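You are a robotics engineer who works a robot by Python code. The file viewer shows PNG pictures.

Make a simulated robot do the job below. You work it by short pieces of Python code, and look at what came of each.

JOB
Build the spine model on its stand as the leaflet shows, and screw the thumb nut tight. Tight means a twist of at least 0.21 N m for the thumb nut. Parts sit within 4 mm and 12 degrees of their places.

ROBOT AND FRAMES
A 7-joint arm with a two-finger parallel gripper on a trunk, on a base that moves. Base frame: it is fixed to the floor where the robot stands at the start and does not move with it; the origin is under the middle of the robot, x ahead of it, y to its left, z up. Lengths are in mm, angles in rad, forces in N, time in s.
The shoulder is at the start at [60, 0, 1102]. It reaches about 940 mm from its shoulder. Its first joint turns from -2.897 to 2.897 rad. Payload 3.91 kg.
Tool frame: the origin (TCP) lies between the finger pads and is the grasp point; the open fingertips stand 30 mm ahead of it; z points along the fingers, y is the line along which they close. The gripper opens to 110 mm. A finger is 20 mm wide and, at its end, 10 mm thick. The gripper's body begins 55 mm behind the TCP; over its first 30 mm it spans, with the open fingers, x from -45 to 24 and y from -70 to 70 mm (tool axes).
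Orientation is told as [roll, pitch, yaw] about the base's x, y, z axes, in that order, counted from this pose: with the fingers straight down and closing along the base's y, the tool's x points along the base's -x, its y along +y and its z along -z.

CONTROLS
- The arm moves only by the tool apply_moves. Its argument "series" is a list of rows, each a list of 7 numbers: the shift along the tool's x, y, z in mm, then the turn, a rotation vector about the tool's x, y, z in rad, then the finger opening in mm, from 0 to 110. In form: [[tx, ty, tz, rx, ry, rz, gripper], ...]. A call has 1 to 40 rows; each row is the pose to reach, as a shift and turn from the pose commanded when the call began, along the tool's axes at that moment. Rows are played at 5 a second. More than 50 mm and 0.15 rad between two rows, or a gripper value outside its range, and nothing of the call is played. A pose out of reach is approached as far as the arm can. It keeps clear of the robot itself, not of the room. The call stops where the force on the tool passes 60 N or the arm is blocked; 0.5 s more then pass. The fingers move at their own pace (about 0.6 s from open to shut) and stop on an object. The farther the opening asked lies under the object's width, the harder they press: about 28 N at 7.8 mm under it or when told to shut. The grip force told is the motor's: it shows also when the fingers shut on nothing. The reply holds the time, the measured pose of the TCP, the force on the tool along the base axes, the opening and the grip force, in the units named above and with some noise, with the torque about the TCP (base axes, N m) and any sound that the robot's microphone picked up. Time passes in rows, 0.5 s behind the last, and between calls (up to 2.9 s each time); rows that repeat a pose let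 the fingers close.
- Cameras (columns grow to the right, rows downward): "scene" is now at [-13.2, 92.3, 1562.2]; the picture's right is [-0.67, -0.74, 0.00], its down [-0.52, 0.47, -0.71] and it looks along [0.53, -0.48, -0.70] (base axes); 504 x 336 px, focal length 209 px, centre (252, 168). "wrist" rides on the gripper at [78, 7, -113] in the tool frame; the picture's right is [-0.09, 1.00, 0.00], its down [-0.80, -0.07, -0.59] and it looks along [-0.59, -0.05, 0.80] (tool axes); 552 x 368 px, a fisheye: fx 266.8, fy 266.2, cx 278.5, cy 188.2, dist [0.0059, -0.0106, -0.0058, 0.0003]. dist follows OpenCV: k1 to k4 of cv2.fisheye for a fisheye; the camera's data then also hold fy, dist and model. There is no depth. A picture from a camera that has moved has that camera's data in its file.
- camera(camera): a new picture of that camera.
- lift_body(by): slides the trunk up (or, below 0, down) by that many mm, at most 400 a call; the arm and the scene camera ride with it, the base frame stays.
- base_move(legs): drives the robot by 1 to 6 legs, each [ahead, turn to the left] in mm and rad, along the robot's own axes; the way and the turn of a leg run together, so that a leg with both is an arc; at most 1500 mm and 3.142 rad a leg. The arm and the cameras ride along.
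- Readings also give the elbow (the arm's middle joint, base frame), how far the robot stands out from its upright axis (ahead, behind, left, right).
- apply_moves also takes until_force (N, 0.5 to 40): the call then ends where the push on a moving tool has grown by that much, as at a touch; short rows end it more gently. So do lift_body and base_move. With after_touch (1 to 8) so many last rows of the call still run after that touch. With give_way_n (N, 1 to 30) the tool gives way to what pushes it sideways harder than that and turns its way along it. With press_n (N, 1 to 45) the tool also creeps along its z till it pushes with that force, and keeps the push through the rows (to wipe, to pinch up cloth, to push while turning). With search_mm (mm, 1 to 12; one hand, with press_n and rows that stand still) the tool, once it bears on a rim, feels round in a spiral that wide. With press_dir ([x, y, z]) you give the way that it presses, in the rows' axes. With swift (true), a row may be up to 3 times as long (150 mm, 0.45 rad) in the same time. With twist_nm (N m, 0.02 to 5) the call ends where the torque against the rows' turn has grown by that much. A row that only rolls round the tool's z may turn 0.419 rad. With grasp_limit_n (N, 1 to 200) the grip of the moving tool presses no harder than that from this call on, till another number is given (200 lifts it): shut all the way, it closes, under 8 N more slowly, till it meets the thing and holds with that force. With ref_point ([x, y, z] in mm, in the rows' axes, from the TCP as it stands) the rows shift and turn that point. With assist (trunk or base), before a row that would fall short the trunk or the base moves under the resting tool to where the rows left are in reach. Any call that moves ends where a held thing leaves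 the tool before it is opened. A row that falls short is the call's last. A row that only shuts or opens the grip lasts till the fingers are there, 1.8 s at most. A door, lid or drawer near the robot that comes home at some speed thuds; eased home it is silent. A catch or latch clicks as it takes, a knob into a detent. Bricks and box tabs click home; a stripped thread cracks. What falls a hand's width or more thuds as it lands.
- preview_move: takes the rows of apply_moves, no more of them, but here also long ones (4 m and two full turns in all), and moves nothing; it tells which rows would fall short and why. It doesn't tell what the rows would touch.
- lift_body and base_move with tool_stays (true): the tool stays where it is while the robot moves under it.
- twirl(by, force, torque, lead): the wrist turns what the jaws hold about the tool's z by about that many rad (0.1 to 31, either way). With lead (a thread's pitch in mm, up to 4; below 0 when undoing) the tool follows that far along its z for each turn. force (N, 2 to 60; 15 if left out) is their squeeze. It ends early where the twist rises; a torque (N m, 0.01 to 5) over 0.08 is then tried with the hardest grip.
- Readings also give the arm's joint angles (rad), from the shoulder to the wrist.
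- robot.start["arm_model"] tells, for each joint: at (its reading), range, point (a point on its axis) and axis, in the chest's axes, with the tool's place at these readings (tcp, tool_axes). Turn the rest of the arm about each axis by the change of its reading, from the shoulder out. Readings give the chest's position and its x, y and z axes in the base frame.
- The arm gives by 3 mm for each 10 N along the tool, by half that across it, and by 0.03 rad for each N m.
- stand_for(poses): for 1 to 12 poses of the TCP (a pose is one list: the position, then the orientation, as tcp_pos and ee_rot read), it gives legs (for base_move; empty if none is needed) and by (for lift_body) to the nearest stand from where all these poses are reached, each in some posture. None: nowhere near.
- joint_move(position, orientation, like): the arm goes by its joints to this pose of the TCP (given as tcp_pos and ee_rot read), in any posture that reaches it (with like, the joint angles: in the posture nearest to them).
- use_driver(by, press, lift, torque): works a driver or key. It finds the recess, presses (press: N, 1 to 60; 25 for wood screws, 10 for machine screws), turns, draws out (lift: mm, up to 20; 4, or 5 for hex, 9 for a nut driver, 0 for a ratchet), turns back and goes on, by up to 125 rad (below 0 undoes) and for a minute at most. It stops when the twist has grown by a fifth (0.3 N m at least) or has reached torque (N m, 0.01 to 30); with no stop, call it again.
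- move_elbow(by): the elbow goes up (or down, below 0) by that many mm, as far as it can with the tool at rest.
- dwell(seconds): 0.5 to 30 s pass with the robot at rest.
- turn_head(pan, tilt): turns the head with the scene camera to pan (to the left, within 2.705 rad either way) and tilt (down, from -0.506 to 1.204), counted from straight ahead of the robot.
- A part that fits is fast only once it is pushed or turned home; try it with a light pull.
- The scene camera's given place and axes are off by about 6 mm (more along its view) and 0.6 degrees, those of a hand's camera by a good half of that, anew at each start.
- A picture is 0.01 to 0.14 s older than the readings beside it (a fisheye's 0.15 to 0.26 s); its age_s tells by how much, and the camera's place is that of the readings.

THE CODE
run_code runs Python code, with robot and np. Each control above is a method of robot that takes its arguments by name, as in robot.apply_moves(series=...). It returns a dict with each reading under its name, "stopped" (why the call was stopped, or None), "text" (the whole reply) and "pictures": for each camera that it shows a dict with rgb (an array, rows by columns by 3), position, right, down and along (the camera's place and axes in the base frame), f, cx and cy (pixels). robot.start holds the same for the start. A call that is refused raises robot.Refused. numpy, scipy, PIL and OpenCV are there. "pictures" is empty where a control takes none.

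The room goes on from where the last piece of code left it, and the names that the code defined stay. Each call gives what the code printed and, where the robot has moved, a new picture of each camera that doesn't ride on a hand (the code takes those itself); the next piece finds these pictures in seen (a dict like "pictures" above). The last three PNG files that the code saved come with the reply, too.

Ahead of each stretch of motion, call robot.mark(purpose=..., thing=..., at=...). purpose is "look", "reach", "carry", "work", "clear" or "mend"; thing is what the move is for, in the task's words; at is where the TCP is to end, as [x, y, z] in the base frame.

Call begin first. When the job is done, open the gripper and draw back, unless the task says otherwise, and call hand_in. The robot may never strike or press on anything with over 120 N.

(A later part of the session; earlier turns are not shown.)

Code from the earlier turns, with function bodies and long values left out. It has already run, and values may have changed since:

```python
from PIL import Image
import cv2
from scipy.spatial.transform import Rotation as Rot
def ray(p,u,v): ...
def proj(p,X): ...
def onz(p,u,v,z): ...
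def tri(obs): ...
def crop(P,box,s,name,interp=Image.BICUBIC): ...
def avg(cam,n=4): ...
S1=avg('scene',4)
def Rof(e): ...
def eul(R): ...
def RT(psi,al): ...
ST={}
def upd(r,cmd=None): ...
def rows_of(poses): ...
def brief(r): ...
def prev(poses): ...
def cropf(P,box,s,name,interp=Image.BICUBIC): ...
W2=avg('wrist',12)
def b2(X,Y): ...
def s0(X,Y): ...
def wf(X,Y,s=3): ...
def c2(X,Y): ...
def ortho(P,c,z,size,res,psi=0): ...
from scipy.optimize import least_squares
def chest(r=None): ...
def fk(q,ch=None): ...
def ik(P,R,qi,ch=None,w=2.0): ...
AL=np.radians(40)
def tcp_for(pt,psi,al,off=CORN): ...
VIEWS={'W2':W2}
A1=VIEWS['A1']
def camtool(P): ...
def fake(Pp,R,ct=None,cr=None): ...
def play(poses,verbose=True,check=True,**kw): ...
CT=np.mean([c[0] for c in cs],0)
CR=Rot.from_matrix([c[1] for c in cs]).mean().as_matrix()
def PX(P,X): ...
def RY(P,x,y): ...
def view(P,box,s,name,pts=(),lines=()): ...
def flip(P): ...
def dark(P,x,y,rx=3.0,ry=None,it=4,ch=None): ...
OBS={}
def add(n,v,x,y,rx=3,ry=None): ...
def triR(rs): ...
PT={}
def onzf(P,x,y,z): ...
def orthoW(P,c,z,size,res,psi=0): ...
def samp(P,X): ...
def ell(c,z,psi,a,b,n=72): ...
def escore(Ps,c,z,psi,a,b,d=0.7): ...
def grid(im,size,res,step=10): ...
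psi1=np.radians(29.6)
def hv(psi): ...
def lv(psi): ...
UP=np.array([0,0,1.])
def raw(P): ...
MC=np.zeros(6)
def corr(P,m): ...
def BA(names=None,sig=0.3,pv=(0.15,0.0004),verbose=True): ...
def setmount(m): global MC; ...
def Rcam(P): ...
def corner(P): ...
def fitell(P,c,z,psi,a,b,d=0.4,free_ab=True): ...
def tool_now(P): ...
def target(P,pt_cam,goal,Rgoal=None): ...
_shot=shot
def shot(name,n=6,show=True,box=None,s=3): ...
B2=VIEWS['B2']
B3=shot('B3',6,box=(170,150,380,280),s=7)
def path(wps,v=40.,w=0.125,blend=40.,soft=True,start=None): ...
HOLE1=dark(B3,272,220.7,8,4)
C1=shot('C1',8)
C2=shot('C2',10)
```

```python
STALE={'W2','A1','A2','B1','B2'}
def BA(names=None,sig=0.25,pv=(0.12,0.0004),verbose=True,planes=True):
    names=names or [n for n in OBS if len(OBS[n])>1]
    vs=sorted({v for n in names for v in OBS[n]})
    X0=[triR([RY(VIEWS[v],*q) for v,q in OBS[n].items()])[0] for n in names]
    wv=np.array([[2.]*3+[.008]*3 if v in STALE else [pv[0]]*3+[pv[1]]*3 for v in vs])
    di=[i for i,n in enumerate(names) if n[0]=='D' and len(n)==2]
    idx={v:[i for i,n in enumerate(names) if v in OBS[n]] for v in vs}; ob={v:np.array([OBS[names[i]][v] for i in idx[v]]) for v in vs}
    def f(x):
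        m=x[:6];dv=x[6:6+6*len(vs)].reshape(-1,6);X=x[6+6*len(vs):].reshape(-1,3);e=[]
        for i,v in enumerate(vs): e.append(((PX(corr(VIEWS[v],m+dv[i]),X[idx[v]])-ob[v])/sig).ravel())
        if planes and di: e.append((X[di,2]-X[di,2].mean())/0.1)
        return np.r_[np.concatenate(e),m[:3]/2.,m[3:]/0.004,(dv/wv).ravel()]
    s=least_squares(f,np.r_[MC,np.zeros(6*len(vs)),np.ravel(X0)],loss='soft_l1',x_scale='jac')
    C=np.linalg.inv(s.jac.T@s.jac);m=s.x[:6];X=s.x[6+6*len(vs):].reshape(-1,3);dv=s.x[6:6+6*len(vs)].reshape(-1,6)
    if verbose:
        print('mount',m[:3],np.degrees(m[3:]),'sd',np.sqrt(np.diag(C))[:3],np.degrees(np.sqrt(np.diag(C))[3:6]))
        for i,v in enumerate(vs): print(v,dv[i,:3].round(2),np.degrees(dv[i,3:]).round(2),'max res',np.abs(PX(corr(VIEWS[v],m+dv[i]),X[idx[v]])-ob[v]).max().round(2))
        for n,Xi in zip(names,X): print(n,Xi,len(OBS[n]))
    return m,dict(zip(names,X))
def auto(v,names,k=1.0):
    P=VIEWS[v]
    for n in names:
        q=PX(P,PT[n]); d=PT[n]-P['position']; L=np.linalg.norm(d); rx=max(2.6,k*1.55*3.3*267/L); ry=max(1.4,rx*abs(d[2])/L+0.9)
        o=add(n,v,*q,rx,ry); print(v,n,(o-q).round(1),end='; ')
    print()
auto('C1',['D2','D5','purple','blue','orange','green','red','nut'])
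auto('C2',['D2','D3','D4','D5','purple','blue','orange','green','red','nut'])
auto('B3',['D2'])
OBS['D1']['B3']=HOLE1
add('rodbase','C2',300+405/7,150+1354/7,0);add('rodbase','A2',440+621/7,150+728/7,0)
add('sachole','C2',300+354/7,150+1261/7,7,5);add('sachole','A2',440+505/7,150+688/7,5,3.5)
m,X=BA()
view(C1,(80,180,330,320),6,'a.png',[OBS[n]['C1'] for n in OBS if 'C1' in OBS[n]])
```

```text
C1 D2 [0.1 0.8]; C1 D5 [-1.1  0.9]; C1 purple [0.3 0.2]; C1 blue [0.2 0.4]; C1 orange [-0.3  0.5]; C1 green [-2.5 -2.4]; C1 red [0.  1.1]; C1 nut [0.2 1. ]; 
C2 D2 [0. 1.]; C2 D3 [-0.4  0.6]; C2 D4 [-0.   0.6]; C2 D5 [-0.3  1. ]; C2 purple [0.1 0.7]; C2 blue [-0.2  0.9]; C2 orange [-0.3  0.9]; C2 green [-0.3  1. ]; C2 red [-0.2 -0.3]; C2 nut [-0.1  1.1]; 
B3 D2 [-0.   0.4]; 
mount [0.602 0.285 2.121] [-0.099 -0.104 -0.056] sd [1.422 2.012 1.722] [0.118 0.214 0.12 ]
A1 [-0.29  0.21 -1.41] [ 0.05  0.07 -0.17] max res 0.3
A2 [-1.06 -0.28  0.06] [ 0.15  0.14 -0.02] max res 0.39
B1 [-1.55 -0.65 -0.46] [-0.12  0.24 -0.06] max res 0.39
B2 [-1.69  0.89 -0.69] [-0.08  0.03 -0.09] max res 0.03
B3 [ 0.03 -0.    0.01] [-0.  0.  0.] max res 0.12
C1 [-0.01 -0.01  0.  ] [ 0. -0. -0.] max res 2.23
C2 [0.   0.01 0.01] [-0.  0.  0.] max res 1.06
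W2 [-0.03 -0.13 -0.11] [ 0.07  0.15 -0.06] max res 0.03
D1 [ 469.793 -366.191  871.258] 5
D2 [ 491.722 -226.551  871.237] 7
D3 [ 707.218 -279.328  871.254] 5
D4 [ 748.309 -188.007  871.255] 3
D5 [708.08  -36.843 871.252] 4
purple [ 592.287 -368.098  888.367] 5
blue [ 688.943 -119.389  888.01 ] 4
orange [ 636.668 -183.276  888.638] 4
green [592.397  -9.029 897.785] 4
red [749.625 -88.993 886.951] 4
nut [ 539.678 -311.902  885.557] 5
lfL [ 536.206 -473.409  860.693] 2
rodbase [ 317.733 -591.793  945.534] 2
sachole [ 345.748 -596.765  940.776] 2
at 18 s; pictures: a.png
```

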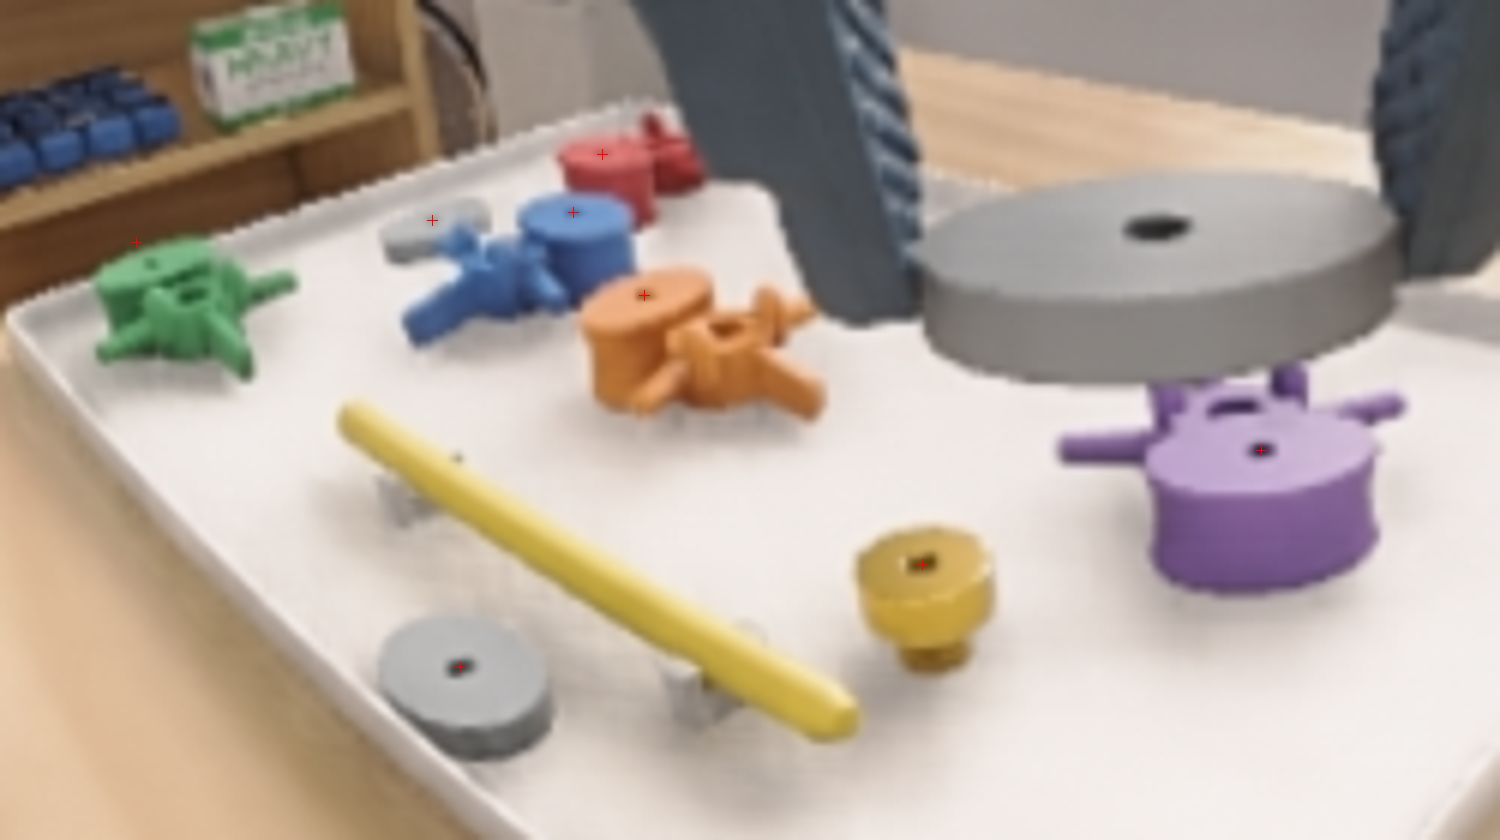

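```python
add('green','C1',80+152/6,180+263/6,2.4,1.4);OBS['D5'].pop('C1');OBS['red'].pop('C2');OBS['red'].pop('C1')
m,X=BA();setmount(m);PT.update(X)
def rodscan(P,xy,zs,rad=2.9,span=5):
    """side offset of the rod from xy at each height, as seen from this camera"""
    d=np.r_[np.array(xy)-P['position'][:2],0];d/=np.linalg.norm(d);l=np.array([-d[1],d[0],0]);out=[]
    s=np.arange(-span-rad-2,span+rad+2,.05)
    for z in zs:
        X=np.r_[xy,z]+s[None,:,None]*l+np.arange(-4,4.1,.5)[:,None,None]*UP
        I=samp(P,X).mean(0);g=np.linalg.norm(np.gradient(cv2.GaussianBlur(I[None],(0,0),5)[0],axis=0),axis=1)
        k=int(rad/.05);best=max(((np.sqrt(g[i-kk]*g[i+kk]),i,kk) for kk in range(k-8,k+9) for i in range(k+9,len(s)-k-9)))
        out.append((z,s[best[1]],best[2]*.05))
    return np.array(out),l
o,l=rodscan(C2,PT['rodbase'][:2],np.arange(955,1115,12));print(o.round(2).T,l)
def rayatrod(P,x,y,xy):
    o,d=RY(P,x,y);t=(np.array(xy)-o[:2])@d[:2]/(d[:2]@d[:2]);return o+d*t
print('tip',rayatrod(C2,300+537/7,150+290/7,PT['rodbase'][:2]),'thread foot',rayatrod(C2,300+535/7,150+403/7,PT['rodbase'][:2]))
e=fitell(C2,PT['rodbase'],PT['rodbase'][2],np.radians(-10),27,20);print('seat',np.degrees(e[0]),e[1:])
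e=fitell(C2,PT['rodbase']+hv(-.17)*12,PT['sachole'][2],np.radians(-10),45,30);print('sacrum',np.degrees(e[0]),e[1:])
Image.fromarray(np.hstack([grid(orthoW(C2,PT['rodbase'],z,(120,120),0.16,np.radians(-10)),(120,120),0.16) for z in (PT['rodbase'][2],PT['sachole'][2])])).save('a.png')
```

```text
mount [0.034 0.316 2.188] [-0.143 -0.114  0.01 ] sd [1.353 2.02  1.759] [0.118 0.219 0.119]
A1 [-0.3  -0.3  -1.29] [ 0.01  0.08 -0.15] max res 0.23
A2 [-0.86 -0.39 -0.5 ] [ 0.07  0.17 -0.09] max res 0.19
B1 [-1.48 -0.65 -0.55] [-0.13  0.22 -0.1 ] max res 0.36
B2 [-1.67  0.93 -0.66] [-0.07  0.03 -0.12] max res 0.03
B3 [ 0.03 -0.01  0.01] [0. 0. 0.] max res 0.13
C1 [-0.02  0.    0.  ] [ 0. -0. -0.] max res 0.27
C2 [0.   0.01 0.01] [-0. -0.  0.] max res 0.14
W2 [-0.01 -0.17 -0.19] [ 0.08  0.1  -0.05] max res 0.01
D1 [ 470.153 -366.64   871.355] 5
D2 [ 492.33  -226.731  871.346] 7
D3 [ 708.628 -279.513  871.357] 5
D4 [ 750.117 -187.91   871.355] 3
D5 [710.234 -36.245 871.349] 3
purple [ 592.913 -368.515  888.564] 5
blue [ 690.724 -118.939  887.963] 4
orange [ 637.965 -183.175  888.673] 4
green [606.291   2.483 889.517] 4
red [749.952 -89.156 887.773] 2
nut [ 540.297 -312.232  885.69 ] 5
lfL [ 536.261 -473.756  861.296] 2
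rodbase [ 317.574 -592.037  945.937] 2
sachole [ 345.579 -597.018  941.218] 2
[[ 955.    967.    979.    991.   1003.   1015.   1027.   1039.   1051.   1063.   1075.   1087.   1099.   1111.  ]
 [  -0.1     0.1    -0.1    -0.25   -0.25   -5.45    0.05    0.05   -0.05    0.15   -0.05    0.15    0.15   -0.1 ]
 [   2.9     3.      2.7     2.65    2.45    2.5     2.8     3.05    2.75    2.8     2.85    2.65    3.      2.7 ]] [0.595 0.804 0.   ]
tip [ 318.053 -591.384 1135.632] thread foot [ 317.683 -591.888 1120.74 ]
seat -6.442562908991327 (np.float64(25.79487485481383), np.float64(19.106415460602385), array([ 318.415, -592.088]))
sacrum -8.676798590196924 (np.float64(46.369001876306626), np.float64(31.229561706553945), array([ 329.169, -594.12 ]))
at 18 s; pictures: a.png
```

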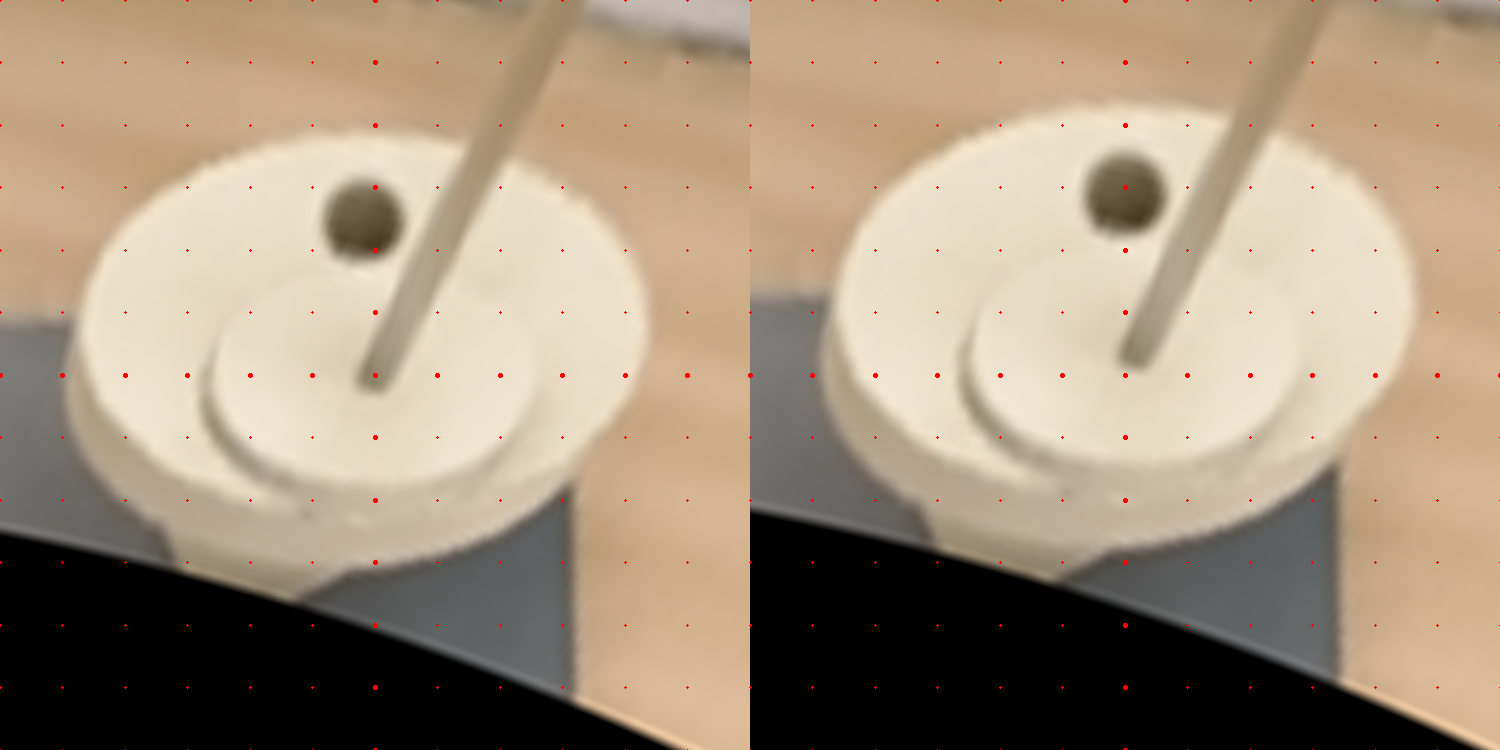

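```python
ZD=871.35; PS=np.radians(-9.7)
def incam(P,X): return Rcam(P).T@(np.asarray(X)-P['position'])
def inworld(P,c): return P['position']+Rcam(P)@c
HC=incam(B3,onzf(B3,*HOLE1,ZD)); UPC=Rcam(B3).T@UP
print('hole in cam',HC,np.linalg.norm(HC),'tool',CT+CR@HC, 'tool at grip',eul(tool_now(B3)[1]))
ROD=np.array([317.7,-591.9]);ZT=1135.5
def held_R(Pgrip,psi_part,psi_goal):
    return Rot.from_rotvec(UP*(psi_goal-psi_part)).as_matrix()@tool_now(Pgrip)[1]
e=fitell(B3,onzf(B3,*HOLE1,ZD),ZD,psi1,23.3,15.5);print(np.degrees(e[0]),e[1:])
RH=held_R(B3,np.radians(30.2),PS)
Pg,Rg=target(C2,HC,np.r_[ROD,ZT+14+8.5],RH)
robot.mark(purpose='carry',thing='first disc',at=(Pg-UP*204).round().tolist())
r=play(path([(Pg+UP*6+lv(PS)*30-hv(PS)*8,Rg,30),(Pg,Rg,30)],v=30,blend=20))
C3=shot('C3',10,box=(190,170,360,368),s=7)
print(inworld(C3,HC),rodscan(C3,ROD,np.arange(1030,1118,10))[0].T)
```

```text
hole in cam [  0.074 -22.323 151.84 ] 153.47176372364524 tool [ 7.369  0.368 23.502] tool at grip [ 0.001 -0.702  0.524]
30.275235173440464 (np.float64(23.202429697354066), np.float64(15.834993753466822), array([ 470.184, -366.635]))
t 19.6 tcp [306.7, -591.0, 1179.5] rot [0.008, -0.702, -0.176] F [-0.3, 0.2, -0.8] M [-0.04, 0.0, 0.0] gap 45.2 gf 28.3 
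 q [1.164, 0.429, 0.063, 1.525, 0.742, 1.115, -1.63] elb [143.4, -232.5, 1430.7] stopped None
[ 317.507 -592.116 1157.093] [[1030.   1040.   1050.   1060.   1070.   1080.   1090.   1100.   1110.  ]
 [   0.55    0.8     0.55    0.3     0.7     0.65    0.6    -5.      0.6 ]
 [   2.95    2.75    2.9     3.2     2.85    2.7     2.85    2.8     2.9 ]]
at 20 s; pictures: scene, w_C3.png
```

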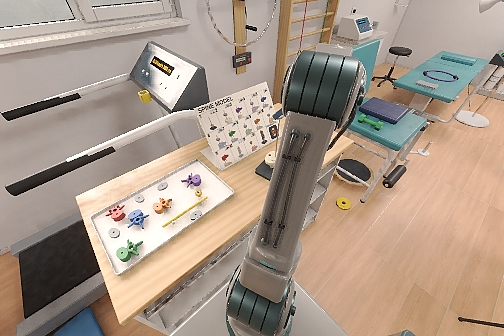

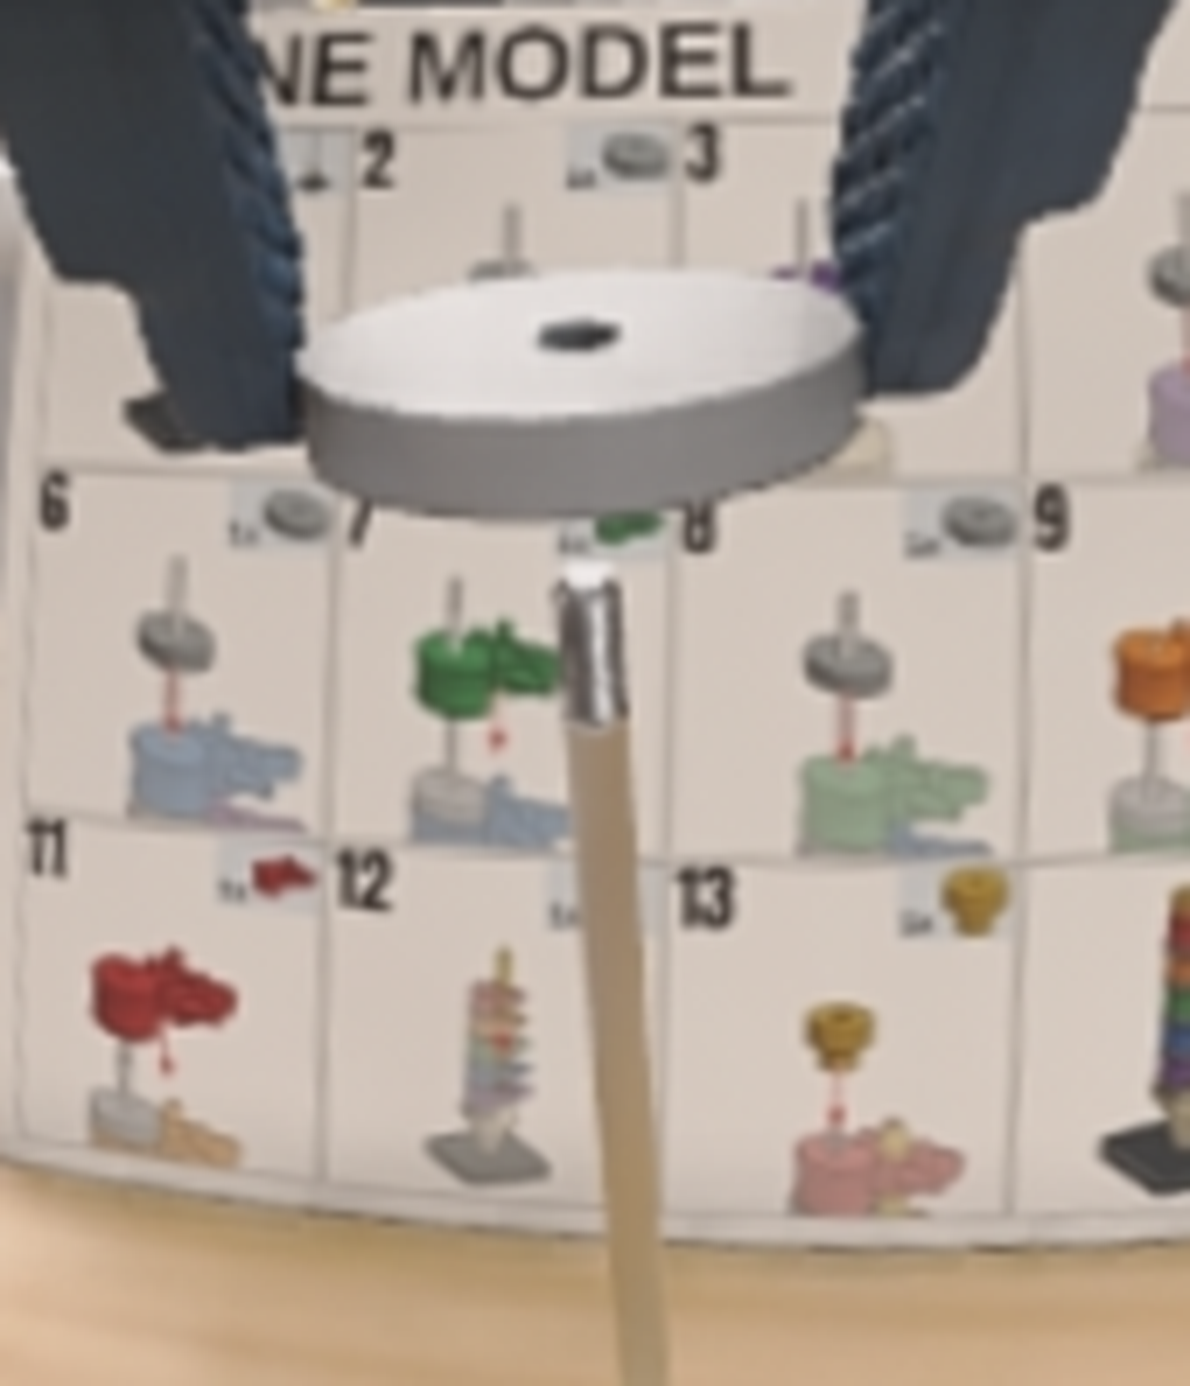

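```python
# leaflet plane
LA=PT['lfL'];LB=triR([RY(C2,1362/3,108+573/3),RY(W2,1253/3,1040/3)])[0];LC=triR([RY(C2,742/3,108+143/3),ray(S1,582/3,324/3)])[0]
print(LA,LB,LC)
ex=(LB-LA)/np.linalg.norm(LB-LA);ey=LC-LA;ey-=ex*(ey@ex);LH=np.linalg.norm(ey);ey/=LH;LW=np.linalg.norm(LB-LA);print(LW,LH)
RES=0.5
def leaf(P):
    a,b=np.meshgrid(np.arange(0,LW,RES),np.arange(0,LH,RES));X=LA+a[...,None]*ex+b[...,None]*ey
    uv=proj(P,X.reshape(-1,3)).reshape(*a.shape,2).astype(np.float32)
    return cv2.remap(P['rgb'],uv[...,0],uv[...,1],cv2.INTER_CUBIC)
def gray(I): return cv2.GaussianBlur(I.astype(np.float32).mean(2),(0,0),2.0)
REF=gray(leaf(C3));REF2=gray(leaf(A1))
kp=cv2.goodFeaturesToTrack(REF,140,0.02,36,blockSize=15).reshape(-1,2).astype(int)
H=16
def match(G,x,y,S=14):
    if min(x,y)<H+S or x+H+S>=G.shape[1] or y+H+S>=G.shape[0]: return None
    T=REF[y-H:y+H+1,x-H:x+H+1];c=cv2.matchTemplate(G[y-H-S:y+H+S+1,x-H-S:x+H+S+1],T,cv2.TM_CCOEFF_NORMED)
    j,i=np.unravel_index(c.argmax(),c.shape)
    if c.max()<0.95 or min(i,j)==0 or max(i,j)==2*S: return None
    dx=.5*(c[j,i-1]-c[j,i+1])/(c[j,i-1]-2*c[j,i]+c[j,i+1]);dy=.5*(c[j-1,i]-c[j+1,i])/(c[j-1,i]-2*c[j,i]+c[j+1,i])
    return x+i-S+dx,y+j-S+dy
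def L3(x,y): return LA+x*RES*ex+y*RES*ey
Gs={v:gray(leaf(VIEWS[v])) for v in('C2','C1','B3','A1','A2','W2')}
cnt=0
for k,(x,y) in enumerate(kp):
    o={v:match(G,x,y) for v,G in Gs.items()};o={v:q for v,q in o.items() if q}
    if len(o)>=3 and ('C2' in o or 'C1' in o):
        OBS['L%d'%k]={v:PX(VIEWS[v],L3(*q)) for v,q in {**o,'C3':(x,y)}.items()};cnt+=1
print(cnt,{v:sum(v in OBS[n] for n in OBS if n[0]=='L') for v in Gs})
import io,contextlib
def BAq(**k):
    f=io.StringIO()
    with contextlib.redirect_stdout(f): out=BA(**k)
    print('\n'.join(l for l in f.getvalue().split('\n') if not l.startswith('L')));return out
m,X=BAq()
```

```text
[ 536.261 -473.756  861.296] [ 375.603 -860.154  864.981] [ 667.123 -531.593 1126.894]
418.4832210668138 301.63234627423344
76 {'C2': 65, 'C1': 32, 'B3': 14, 'A1': 65, 'A2': 64, 'W2': 66}
mount [1.179 0.251 1.555] [-0.137 -0.047  0.079] sd [0.984 1.985 1.069] [0.089 0.137 0.094]
A1 [-0.78  0.04 -1.9 ] [ 0.08  0.05 -0.11] max res 0.44
A2 [-0.05 -0.34 -1.54] [ 0.06  0.13 -0.15] max res 0.24
B1 [-1.39 -0.53  0.02] [-0.1   0.24 -0.16] max res 0.45
B2 [-1.41  0.96 -0.31] [-0.03 -0.01 -0.18] max res 0.02
B3 [-0.   -0.05 -0.08] [ 0.   -0.01  0.  ] max res 0.46
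C1 [0.03 0.06 0.11] [-0.02  0.01  0.  ] max res 0.43
C2 [-0.04 -0.11  0.03] [ 0.04 -0.02  0.04] max res 0.37
C3 [ 0.03  0.09 -0.02] [-0.02  0.02 -0.1 ] max res 0.17
W2 [-1.65  0.06 -0.87] [ 0.27 -0.04  0.09] max res 0.34
D1 [ 470.378 -364.855  870.833] 5
D2 [ 492.431 -224.046  870.887] 7
D3 [ 709.665 -277.072  870.865] 5
D4 [ 751.411 -184.996  870.866] 3
D5 [711.726 -32.487 870.858] 3
purple [ 593.475 -366.501  887.991] 5
blue [ 691.284 -115.979  887.873] 4
orange [ 638.521 -180.383  888.415] 4
green [606.153   5.482 889.82 ] 4
red [751.59  -85.728 887.35 ] 2
nut [ 540.737 -309.986  885.205] 5
lfL [ 536.39  -472.069  860.85 ] 2
rodbase [ 316.723 -589.81   946.288] 2
sachole [ 344.708 -594.771  941.558] 2
at 20 s; pictures: none, as the robot has not moved
```

```python
from scipy.sparse import lil_matrix
DV={}
def BA(names=None,sig=0.25,pv=(0.2,0.001),verbose=True):
    names=names or [n for n in OBS if len(OBS[n])>1]
    vs=sorted({v for n in names for v in OBS[n]})
    X0=[triR([RY(VIEWS[v],*q) for v,q in OBS[n].items()])[0] for n in names]
    wv=np.array([[2.]*3+[.008]*3 if v in STALE else [pv[0]]*3+[pv[1]]*3 for v in vs])
    di=[i for i,n in enumerate(names) if n[0]=='D' and len(n)==2]
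    idx={v:[i for i,n in enumerate(names) if v in OBS[n]] for v in vs}; ob={v:np.array([OBS[names[i]][v] for i in idx[v]]) for v in vs}
    def f(x):
        m=x[:6];dv=x[6:6+6*len(vs)].reshape(-1,6);X=x[6+6*len(vs):].reshape(-1,3);e=[]
        for i,v in enumerate(vs): e.append(((PX(corr(VIEWS[v],m+dv[i]),X[idx[v]])-ob[v])/sig).ravel())
        e.append((X[di,2]-X[di,2].mean())/0.1)
        return np.r_[np.concatenate(e),m[:3]/2.,m[3:]/0.004,(dv/wv).ravel()]
    s=least_squares(f,np.r_[MC,np.zeros(6*len(vs)),np.ravel(X0)],loss='soft_l1',x_scale='jac',max_nfev=25)
    C=np.linalg.inv(s.jac.T@s.jac);m=s.x[:6];X=s.x[6+6*len(vs):].reshape(-1,3);dv=s.x[6:6+6*len(vs)].reshape(-1,6)
    DV.update(dict(zip(vs,dv)))
    if verbose:
        print('mount',m[:3],np.degrees(m[3:]),'sd',np.sqrt(np.diag(C))[:3],np.degrees(np.sqrt(np.diag(C))[3:6]))
        for i,v in enumerate(vs): print(v,dv[i,:3].round(2),np.degrees(dv[i,3:]).round(2),'max res',np.abs(PX(corr(VIEWS[v],m+dv[i]),X[idx[v]])-ob[v]).max().round(2))
        for n,Xi in zip(names,X):
            if n[0]!='L': print(n,Xi,len(OBS[n]))
    return m,dict(zip(names,X))
def setmount(m):
    global MC
    MC=m
    for v,P in VIEWS.items(): P.update({k:x for k,x in corr(P,m+DV.get(v,0)).items() if k in('position','right','down','along')})
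m,X=BA();setmount(m);PT.update(X)
def rodline(P,xy,zs):
    o,l=rodscan(P,xy,zs);ok=np.abs(o[:,1]-np.median(o[:,1]))<0.6
    return l[:2],l[:2]@xy+o[ok,1].mean(),o
ROD=PT['rodbase'][:2]
l2,c2_,o2=rodline(C2,ROD,np.arange(1030,1116,6));l3,c3_,o3=rodline(C3,ROD,np.arange(1030,1116,6))
ROD=np.linalg.solve([l2,l3],[c2_,c3_]);print('rod',ROD,o2[:,1],o3[:,1])
print('thread foot',rayatrod(C2,300+535/7,150+403/7,ROD),rayatrod(C3,190+597/7,170+720/7,ROD),'tip',rayatrod(C3,190+588/7,170+571/7,ROD))
ZD=PT['D1'][2];HC=incam(B3,onzf(B3,*HOLE1,ZD));print(HC,np.linalg.norm(HC),inworld(C3,HC),dark(C3,*HOLE1,8,4))
```

```text
mount [1.087 0.3   1.852] [-0.142 -0.008  0.028] sd [1.154 2.003 1.287] [0.104 0.158 0.115]
A1 [-0.72  0.07 -1.88] [ 0.07  0.05 -0.1 ] max res 0.44
A2 [-0.07 -0.43 -1.64] [ 0.05  0.14 -0.13] max res 0.25
B1 [-1.51 -0.57  0.03] [-0.1   0.24 -0.13] max res 0.42
B2 [-1.51  0.91 -0.34] [-0.04 -0.02 -0.16] max res 0.02
B3 [ 0.04 -0.07 -0.09] [ 0.01 -0.05  0.  ] max res 0.34
C1 [0.01 0.05 0.13] [-0.02  0.    0.01] max res 0.4
C2 [-0.03 -0.07  0.09] [ 0.04 -0.01  0.06] max res 0.37
C3 [ 0.03  0.09 -0.05] [-0.04  0.05 -0.1 ] max res 0.19
W2 [-1.48  0.1  -0.78] [ 0.25 -0.02  0.11] max res 0.33
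D1 [ 470.7   -364.825  870.772] 5
D2 [ 492.63  -224.015  870.815] 7
D3 [ 710.019 -276.795  870.801] 5
D4 [ 751.679 -184.686  870.8  ] 3
D5 [711.706 -32.261 870.792] 3
purple [ 593.775 -366.375  888.035] 5
blue [ 691.542 -115.67   887.743] 4
orange [ 638.764 -180.173  888.338] 4
green [606.339   5.829 889.571] 4
red [751.752 -85.371 887.241] 2
nut [ 541.019 -309.904  885.179] 5
lfL [ 536.808 -472.008  860.909] 2
rodbase [ 317.234 -589.926  946.352] 2
sachole [ 345.226 -594.865  941.628] 2
rod [ 316.687 -589.696] [ 0.    0.05 -0.1  -0.15 -0.15  1.    0.05 -0.2  -0.4  -0.15 -0.05 -0.15 -0.05 -0.25 -0.4 ] [ 0.    0.15  0.4   0.3   0.   -0.15 -0.4   0.2   0.15  0.2   0.15  0.1   0.2   0.1   0.25]
thread foot [ 316.733 -589.634 1120.973] [ 316.693 -589.667 1120.67 ] tip [ 316.668 -589.783 1136.121]
[  0.075 -22.574 153.547] 155.19755418385415 [ 319.105 -590.987 1156.812] [272.699 218.137]
at 20 s; pictures: none, as the robot has not moved
```

```python
HC=HC*154.8/np.linalg.norm(HC)
def hole_goal(P,z,xy=None,R=None):
    return target(P,HC,np.r_[ROD if xy is None else xy,z],RH if R is None else R)
RH=held_R(B3,np.radians(30.2),PS)
ZT=1136.
P1,Rg=hole_goal(C3,ZT+8.5+4);P2,_=hole_goal(C3,ZT+8.5-12)
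rows=[(ST['cp']*.4+P1*.6,Rg,30),(P1,Rg,30)]+[(P1+(P2-P1)*s,Rg,30) for s in np.linspace(0,1,9)[1:]]+[(P2,Rg,30)]*2
r=play(rows,until_force=2.0)
C4=shot('C4',6,box=(190,170,360,300),s=7)
print(inworld(C4,HC),ROD,dark(C4,*HOLE1,8,4))
```

```text
t 22.2 tcp [305.3, -589.3, 1153.7] rot [-0.001, -0.696, -0.169] F [-0.4, 0.2, -0.3] M [0.02, -0.04, -0.03] gap 45.2 gf 27.6 
 q [1.166, 0.445, 0.066, 1.571, 0.752, 1.066, -1.676] elb [142.8, -234.8, 1428.8] stopped None
[ 318.429 -589.493 1132.396] [ 316.687 -589.696] [272.137 217.639]
at 22 s; pictures: scene, w_C4.png
```

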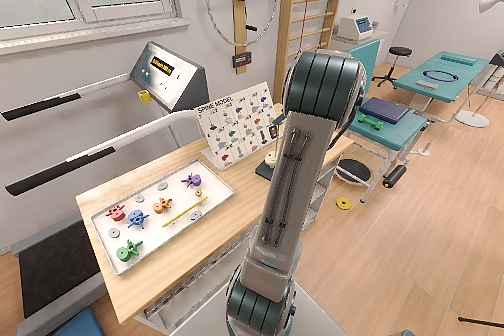

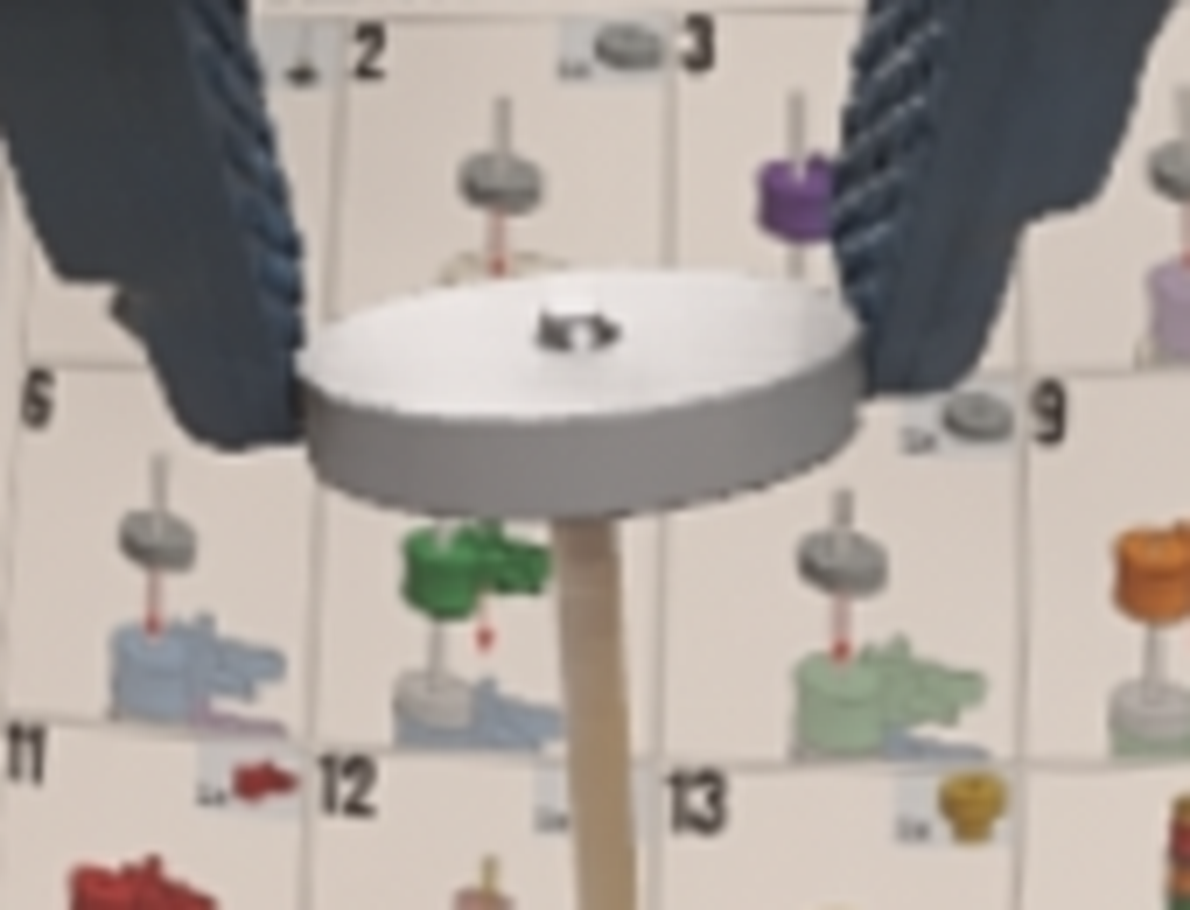

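```python
def line(P0,P1,R,g,step,tail=(0.6,0.25,0.05,0.)):
    L=np.linalg.norm(P1-P0); n=max(0,int(np.ceil(L/step-sum(tail))))
    sp=np.array([1.]*n+list(tail)); s=np.cumsum(sp)/sp.sum()
    return [(P0+(P1-P0)*x,R,g) for x in s]
h=inworld(C4,HC)
Pd=ST['cp']+np.array([-0.5,0,946.3+8.5+0.3-h[2]])
r=play(line(ST['cp'],Pd,ST['cR'],30,10),until_force=4.0)
C5=shot('C5',6,box=(130,130,420,368),s=5)
print(inworld(C5,HC))
```

```text
clock: 23.2
tcp_pos: [304.0, -589.2, 1151.9]
ee_rot: [0.001, -0.696, -0.169]
contact_force: [-0.6, 0.7, -0.1]
moment: [0.04, 0.0, 0.01]
finger_gap: 45.2
grasp_force: 27.8
joint angles: [1.168, 0.447, 0.068, 1.576, 0.754, 1.061, -1.681]
elbow: [143.7, -236.9, 1425.8]
joints allow a turn about the tool's z of: [4.887, -1.396]
trunk travel left (down, up): [-547.0, 63.0]
robot x, y, heading: [82.5, -13.7, -0.379]
stands out: [453.0, 257.0, 258.0, 523.0]
chest position: [83.1, -14.5, 1100.7]
chest axes: [[0.928, -0.3725, 0.0], [0.3725, 0.928, 0.0002], [-0.0001, -0.0002, 1.0]]
head pan, tilt: [-0.738, 0.782]
stopped in row 2: the force on the tool changed by as much as was asked; the commanded pose now lies on the row's line, as far along as the tool got
[ 317.839 -589.083 1129.56 ]
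at 23 s; pictures: scene, w_C5.png
```

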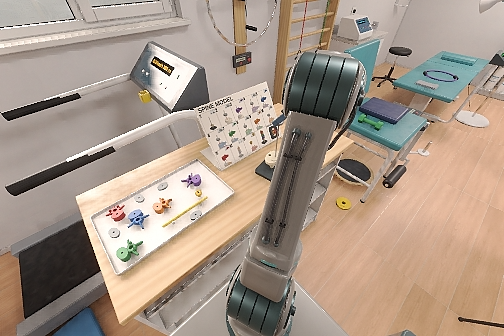

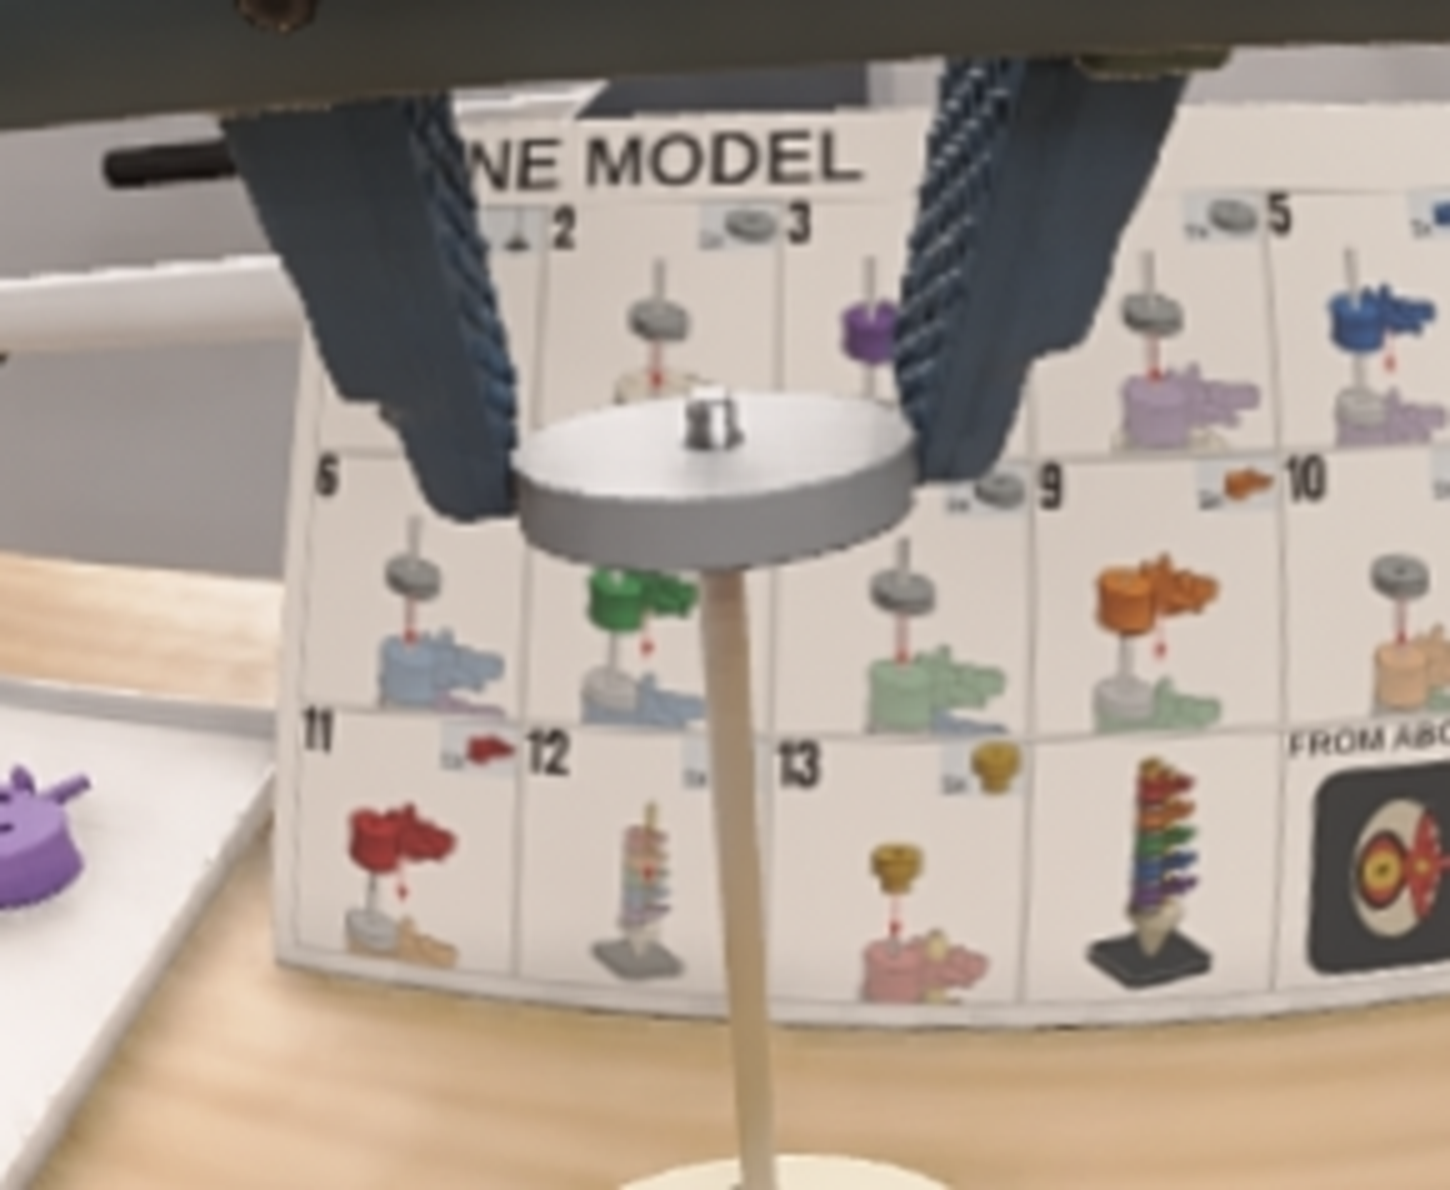

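```python
C5=shot('C5',16,show=False)
ims=[view(P,(255,195,291,260),20,None) for P in (C4,C5)]
Image.fromarray(np.hstack([np.array(i) for i in ims])).save('a.png')
for P in (C3,C4,C5):
    h=inworld(P,HC); l,c,o=rodline(P,h[:2],np.arange(1040,1105,5)); print(h,'rod left of hole by',(c-l@h[:2]).round(2),'radius',np.median(o[:,2]))
o,l=rodscan(C3,ROD,[1126,1128,1130]);print(o)
```

```text
[ 318.744 -590.908 1156.958] rod left of hole by 0.79 radius 2.85
[ 318.429 -589.493 1132.396] rod left of hole by 0.62 radius 2.85
[ 317.839 -589.083 1129.56 ] rod left of hole by 0.26 radius 2.8000000000000003
[[1126.      0.      2.75]
 [1128.      0.      2.75]
 [1130.      0.      2.8 ]]
at 23 s; pictures: a.png
```

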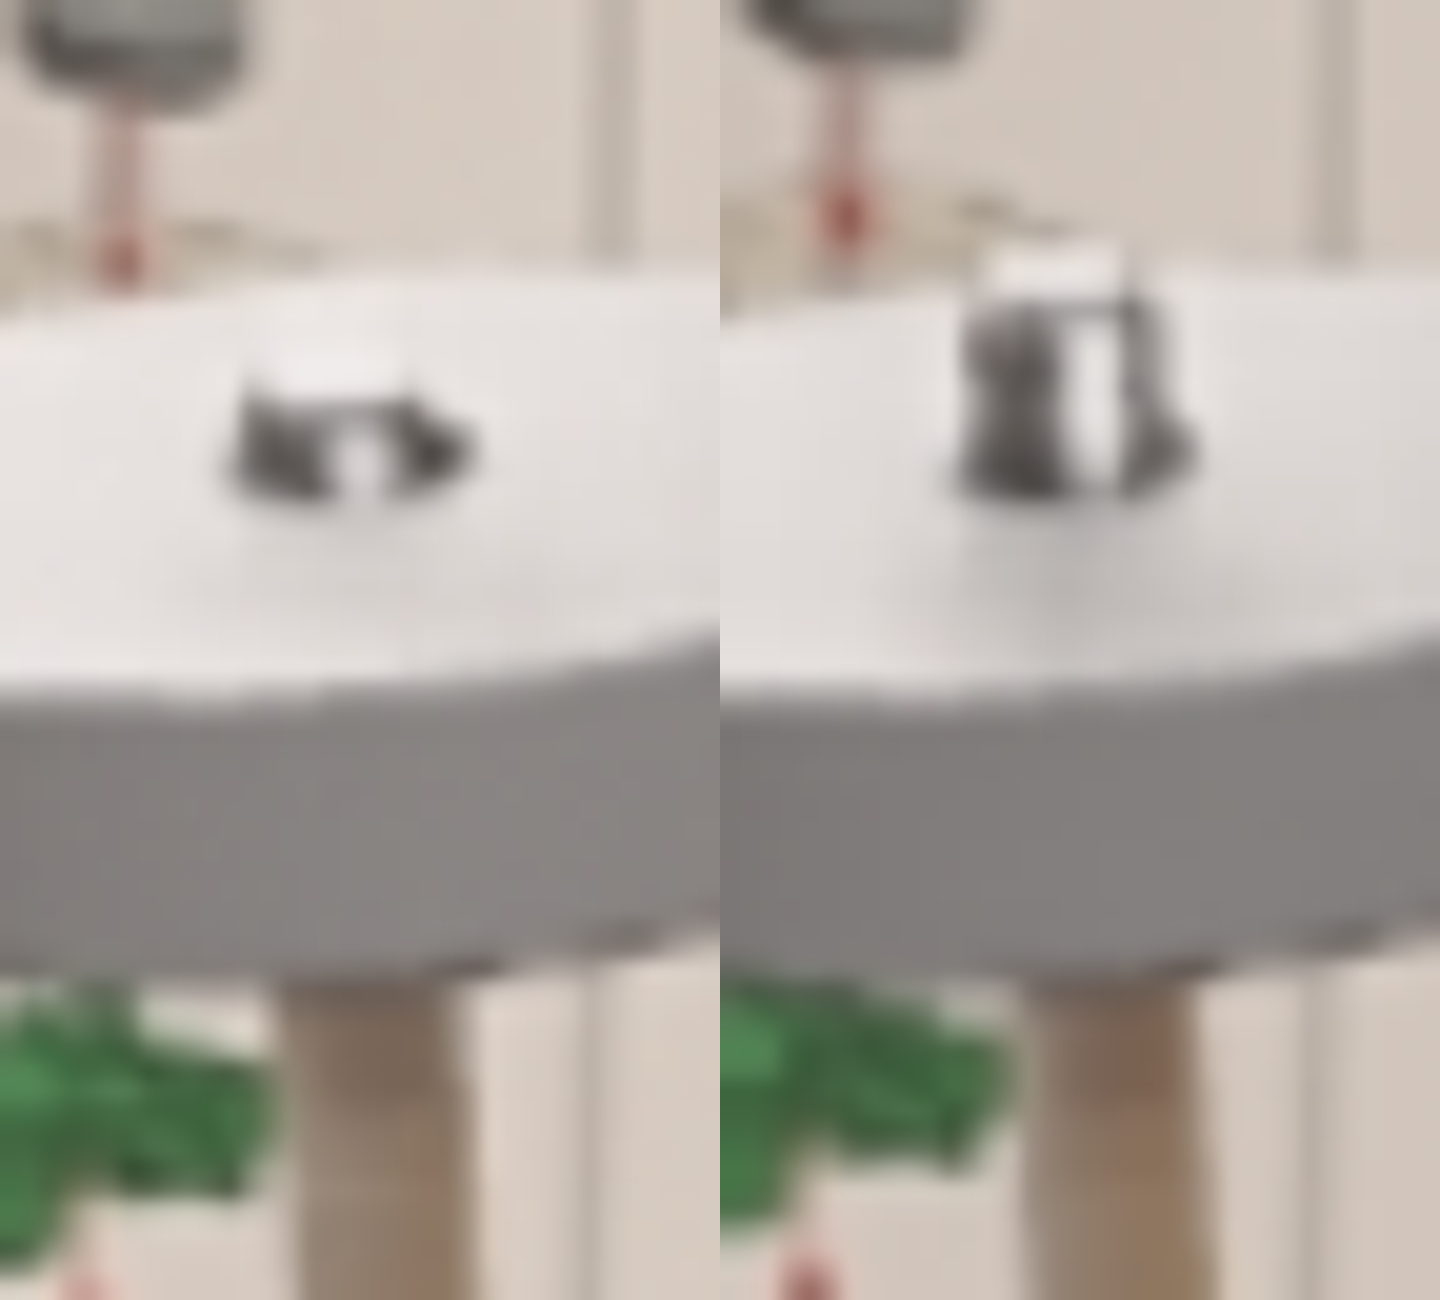

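```python
def tool_raw(P):
    r=raw(P);Rc=Rot.from_matrix(np.array([r['right'],r['down'],r['along']]).T).as_matrix();R=Rc@CR.T;return r['position']-R@CT,R
for v in('B1','B2','B3','C1','C2','C3','C4','C5'):
    P=VIEWS[v];p_,R_=tool_raw(P);p2,R2=tool_now(P)
    print(v,'raw-cmd',(p_-P['cp']).round(2),(1000*Rot.from_matrix(R_@P['cR'].T).as_rotvec()).round(1),'| reading-raw',(P['tcp']-p_).round(2),(1000*Rot.from_matrix(P['R']@R_.T).as_rotvec()).round(1))
print('C3->C4 commanded',C4['cp']-C3['cp'],'got',tool_raw(C4)[0]-tool_raw(C3)[0])
```

```text
B1 raw-cmd [ 0.23 -0.65 -0.92] [ 2.1  1.6 -1.7] | reading-raw [ 0.08  0.83 -0.46] [-1.4  0.1 -1.7]
B2 raw-cmd [ 0.39 -0.34 -1.2 ] [ 1.6  2.8 -5.2] | reading-raw [ 1.3  -0.58 -1.2 ] [ 0.4 -0.6 -1. ]
B3 raw-cmd [ 1.12 -1.32 -1.96] [ 1.8  0.  -0.9] | reading-raw [ 0.47  0.3  -0.44] [0.9 2.5 0.3]
C1 raw-cmd [ 0.43 -0.7  -2.83] [-3.4 -1.3  2.1] | reading-raw [ 0.77  1.7  -0.87] [ 0.5  0.4 -2.8]
C2 raw-cmd [-0.82 -0.29 -0.78] [-5.7  0.6  0.9] | reading-raw [ 1.02 -1.11 -0.52] [ 2.7  0.  -1. ]
C3 raw-cmd [-1.08 -0.56 -1.72] [-2.5 -2.5 -1.5] | reading-raw [ 0.9  -0.88 -0.15] [1.4 0.  1.7]
C4 raw-cmd [ 0.78 -0.2  -1.56] [-6.2  1.5  0.4] | reading-raw [-0.4  -0.79 -1.69] [ 1.2 -0.7  0.6]
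C5 raw-cmd [1.06 1.08 0.63] [-1.5 -1.1 -2.3] | reading-raw [-1.06 -1.08 -0.63] [1.5 1.1 2.3]
C3->C4 commanded [ -1.969   1.247 -24.419] got [ -0.103   1.61  -24.256]
at 23 s; pictures: none, as the robot has not moved
```

```python
ST['cR']=C4['cR'].copy(); ST['cp']=C4['cp']+UP*(tool_raw(C5)[0][2]-tool_raw(C4)[0][2])
def play(poses,verbose=True,check=True,**kw):
    for i in range(0,len(poses),40):
        ch=poses[i:i+40]
        if check:
            t=robot.preview_move(series=rows_of(ch))['text']
            if 'every row is in reach' not in t: raise RuntimeError('not played: '+t)
        c0=(ST['cp'].copy(),ST['cR'].copy())
        r=robot.apply_moves(series=rows_of(ch),**kw)
        ST['g']=ch[-1][2]
        if r['stopped'] or 'out of reach' in r['text'] or any(k in kw for k in('press_n','give_way_n','search_mm')):
            upd(r)
            if all(np.allclose(x[1],c0[1],atol=2e-3) for x in ch) and 'give_way_n' not in kw: ST['cR']=c0[1]
            brief(r);print(r['text'].split('head pan')[-1]); return r
        upd(r,ch[-1])
    if verbose: brief(r)
    ex=[l for l in r['text'].split('\n') if any(s in l.lower() for s in('sound','heard','thud','click','slip','left the'))]
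    if ex: print(ex)
    return r
h=inworld(C5,HC)
P0=ST['cp']+lv(PS)*0.3-hv(PS)*0.4
Pd=P0+UP*(946.3+8.5+0.3-h[2])
r=play([(P0-UP*1,ST['cR'],30),(P0-UP*3.5,ST['cR'],30)]+line(P0-UP*3.5,Pd,ST['cR'],30,10),until_force=8.0)
C6=shot('C6',6,box=(130,130,420,368),s=5)
print(inworld(C6,HC))
```

```text
t 31.1 tcp [304.3, -588.1, 977.4] rot [-0.002, -0.696, -0.174] F [0.0, -0.2, 1.5] M [0.05, -0.03, 0.01] gap 45.2 gf 27.7 
 q [1.229, 0.688, 0.148, 1.737, 0.911, 0.766, -2.023] elb [129.7, -309.4, 1370.9] stopped None
[ 317.981 -588.885  954.972]
at 31 s; pictures: scene, w_C6.png
```

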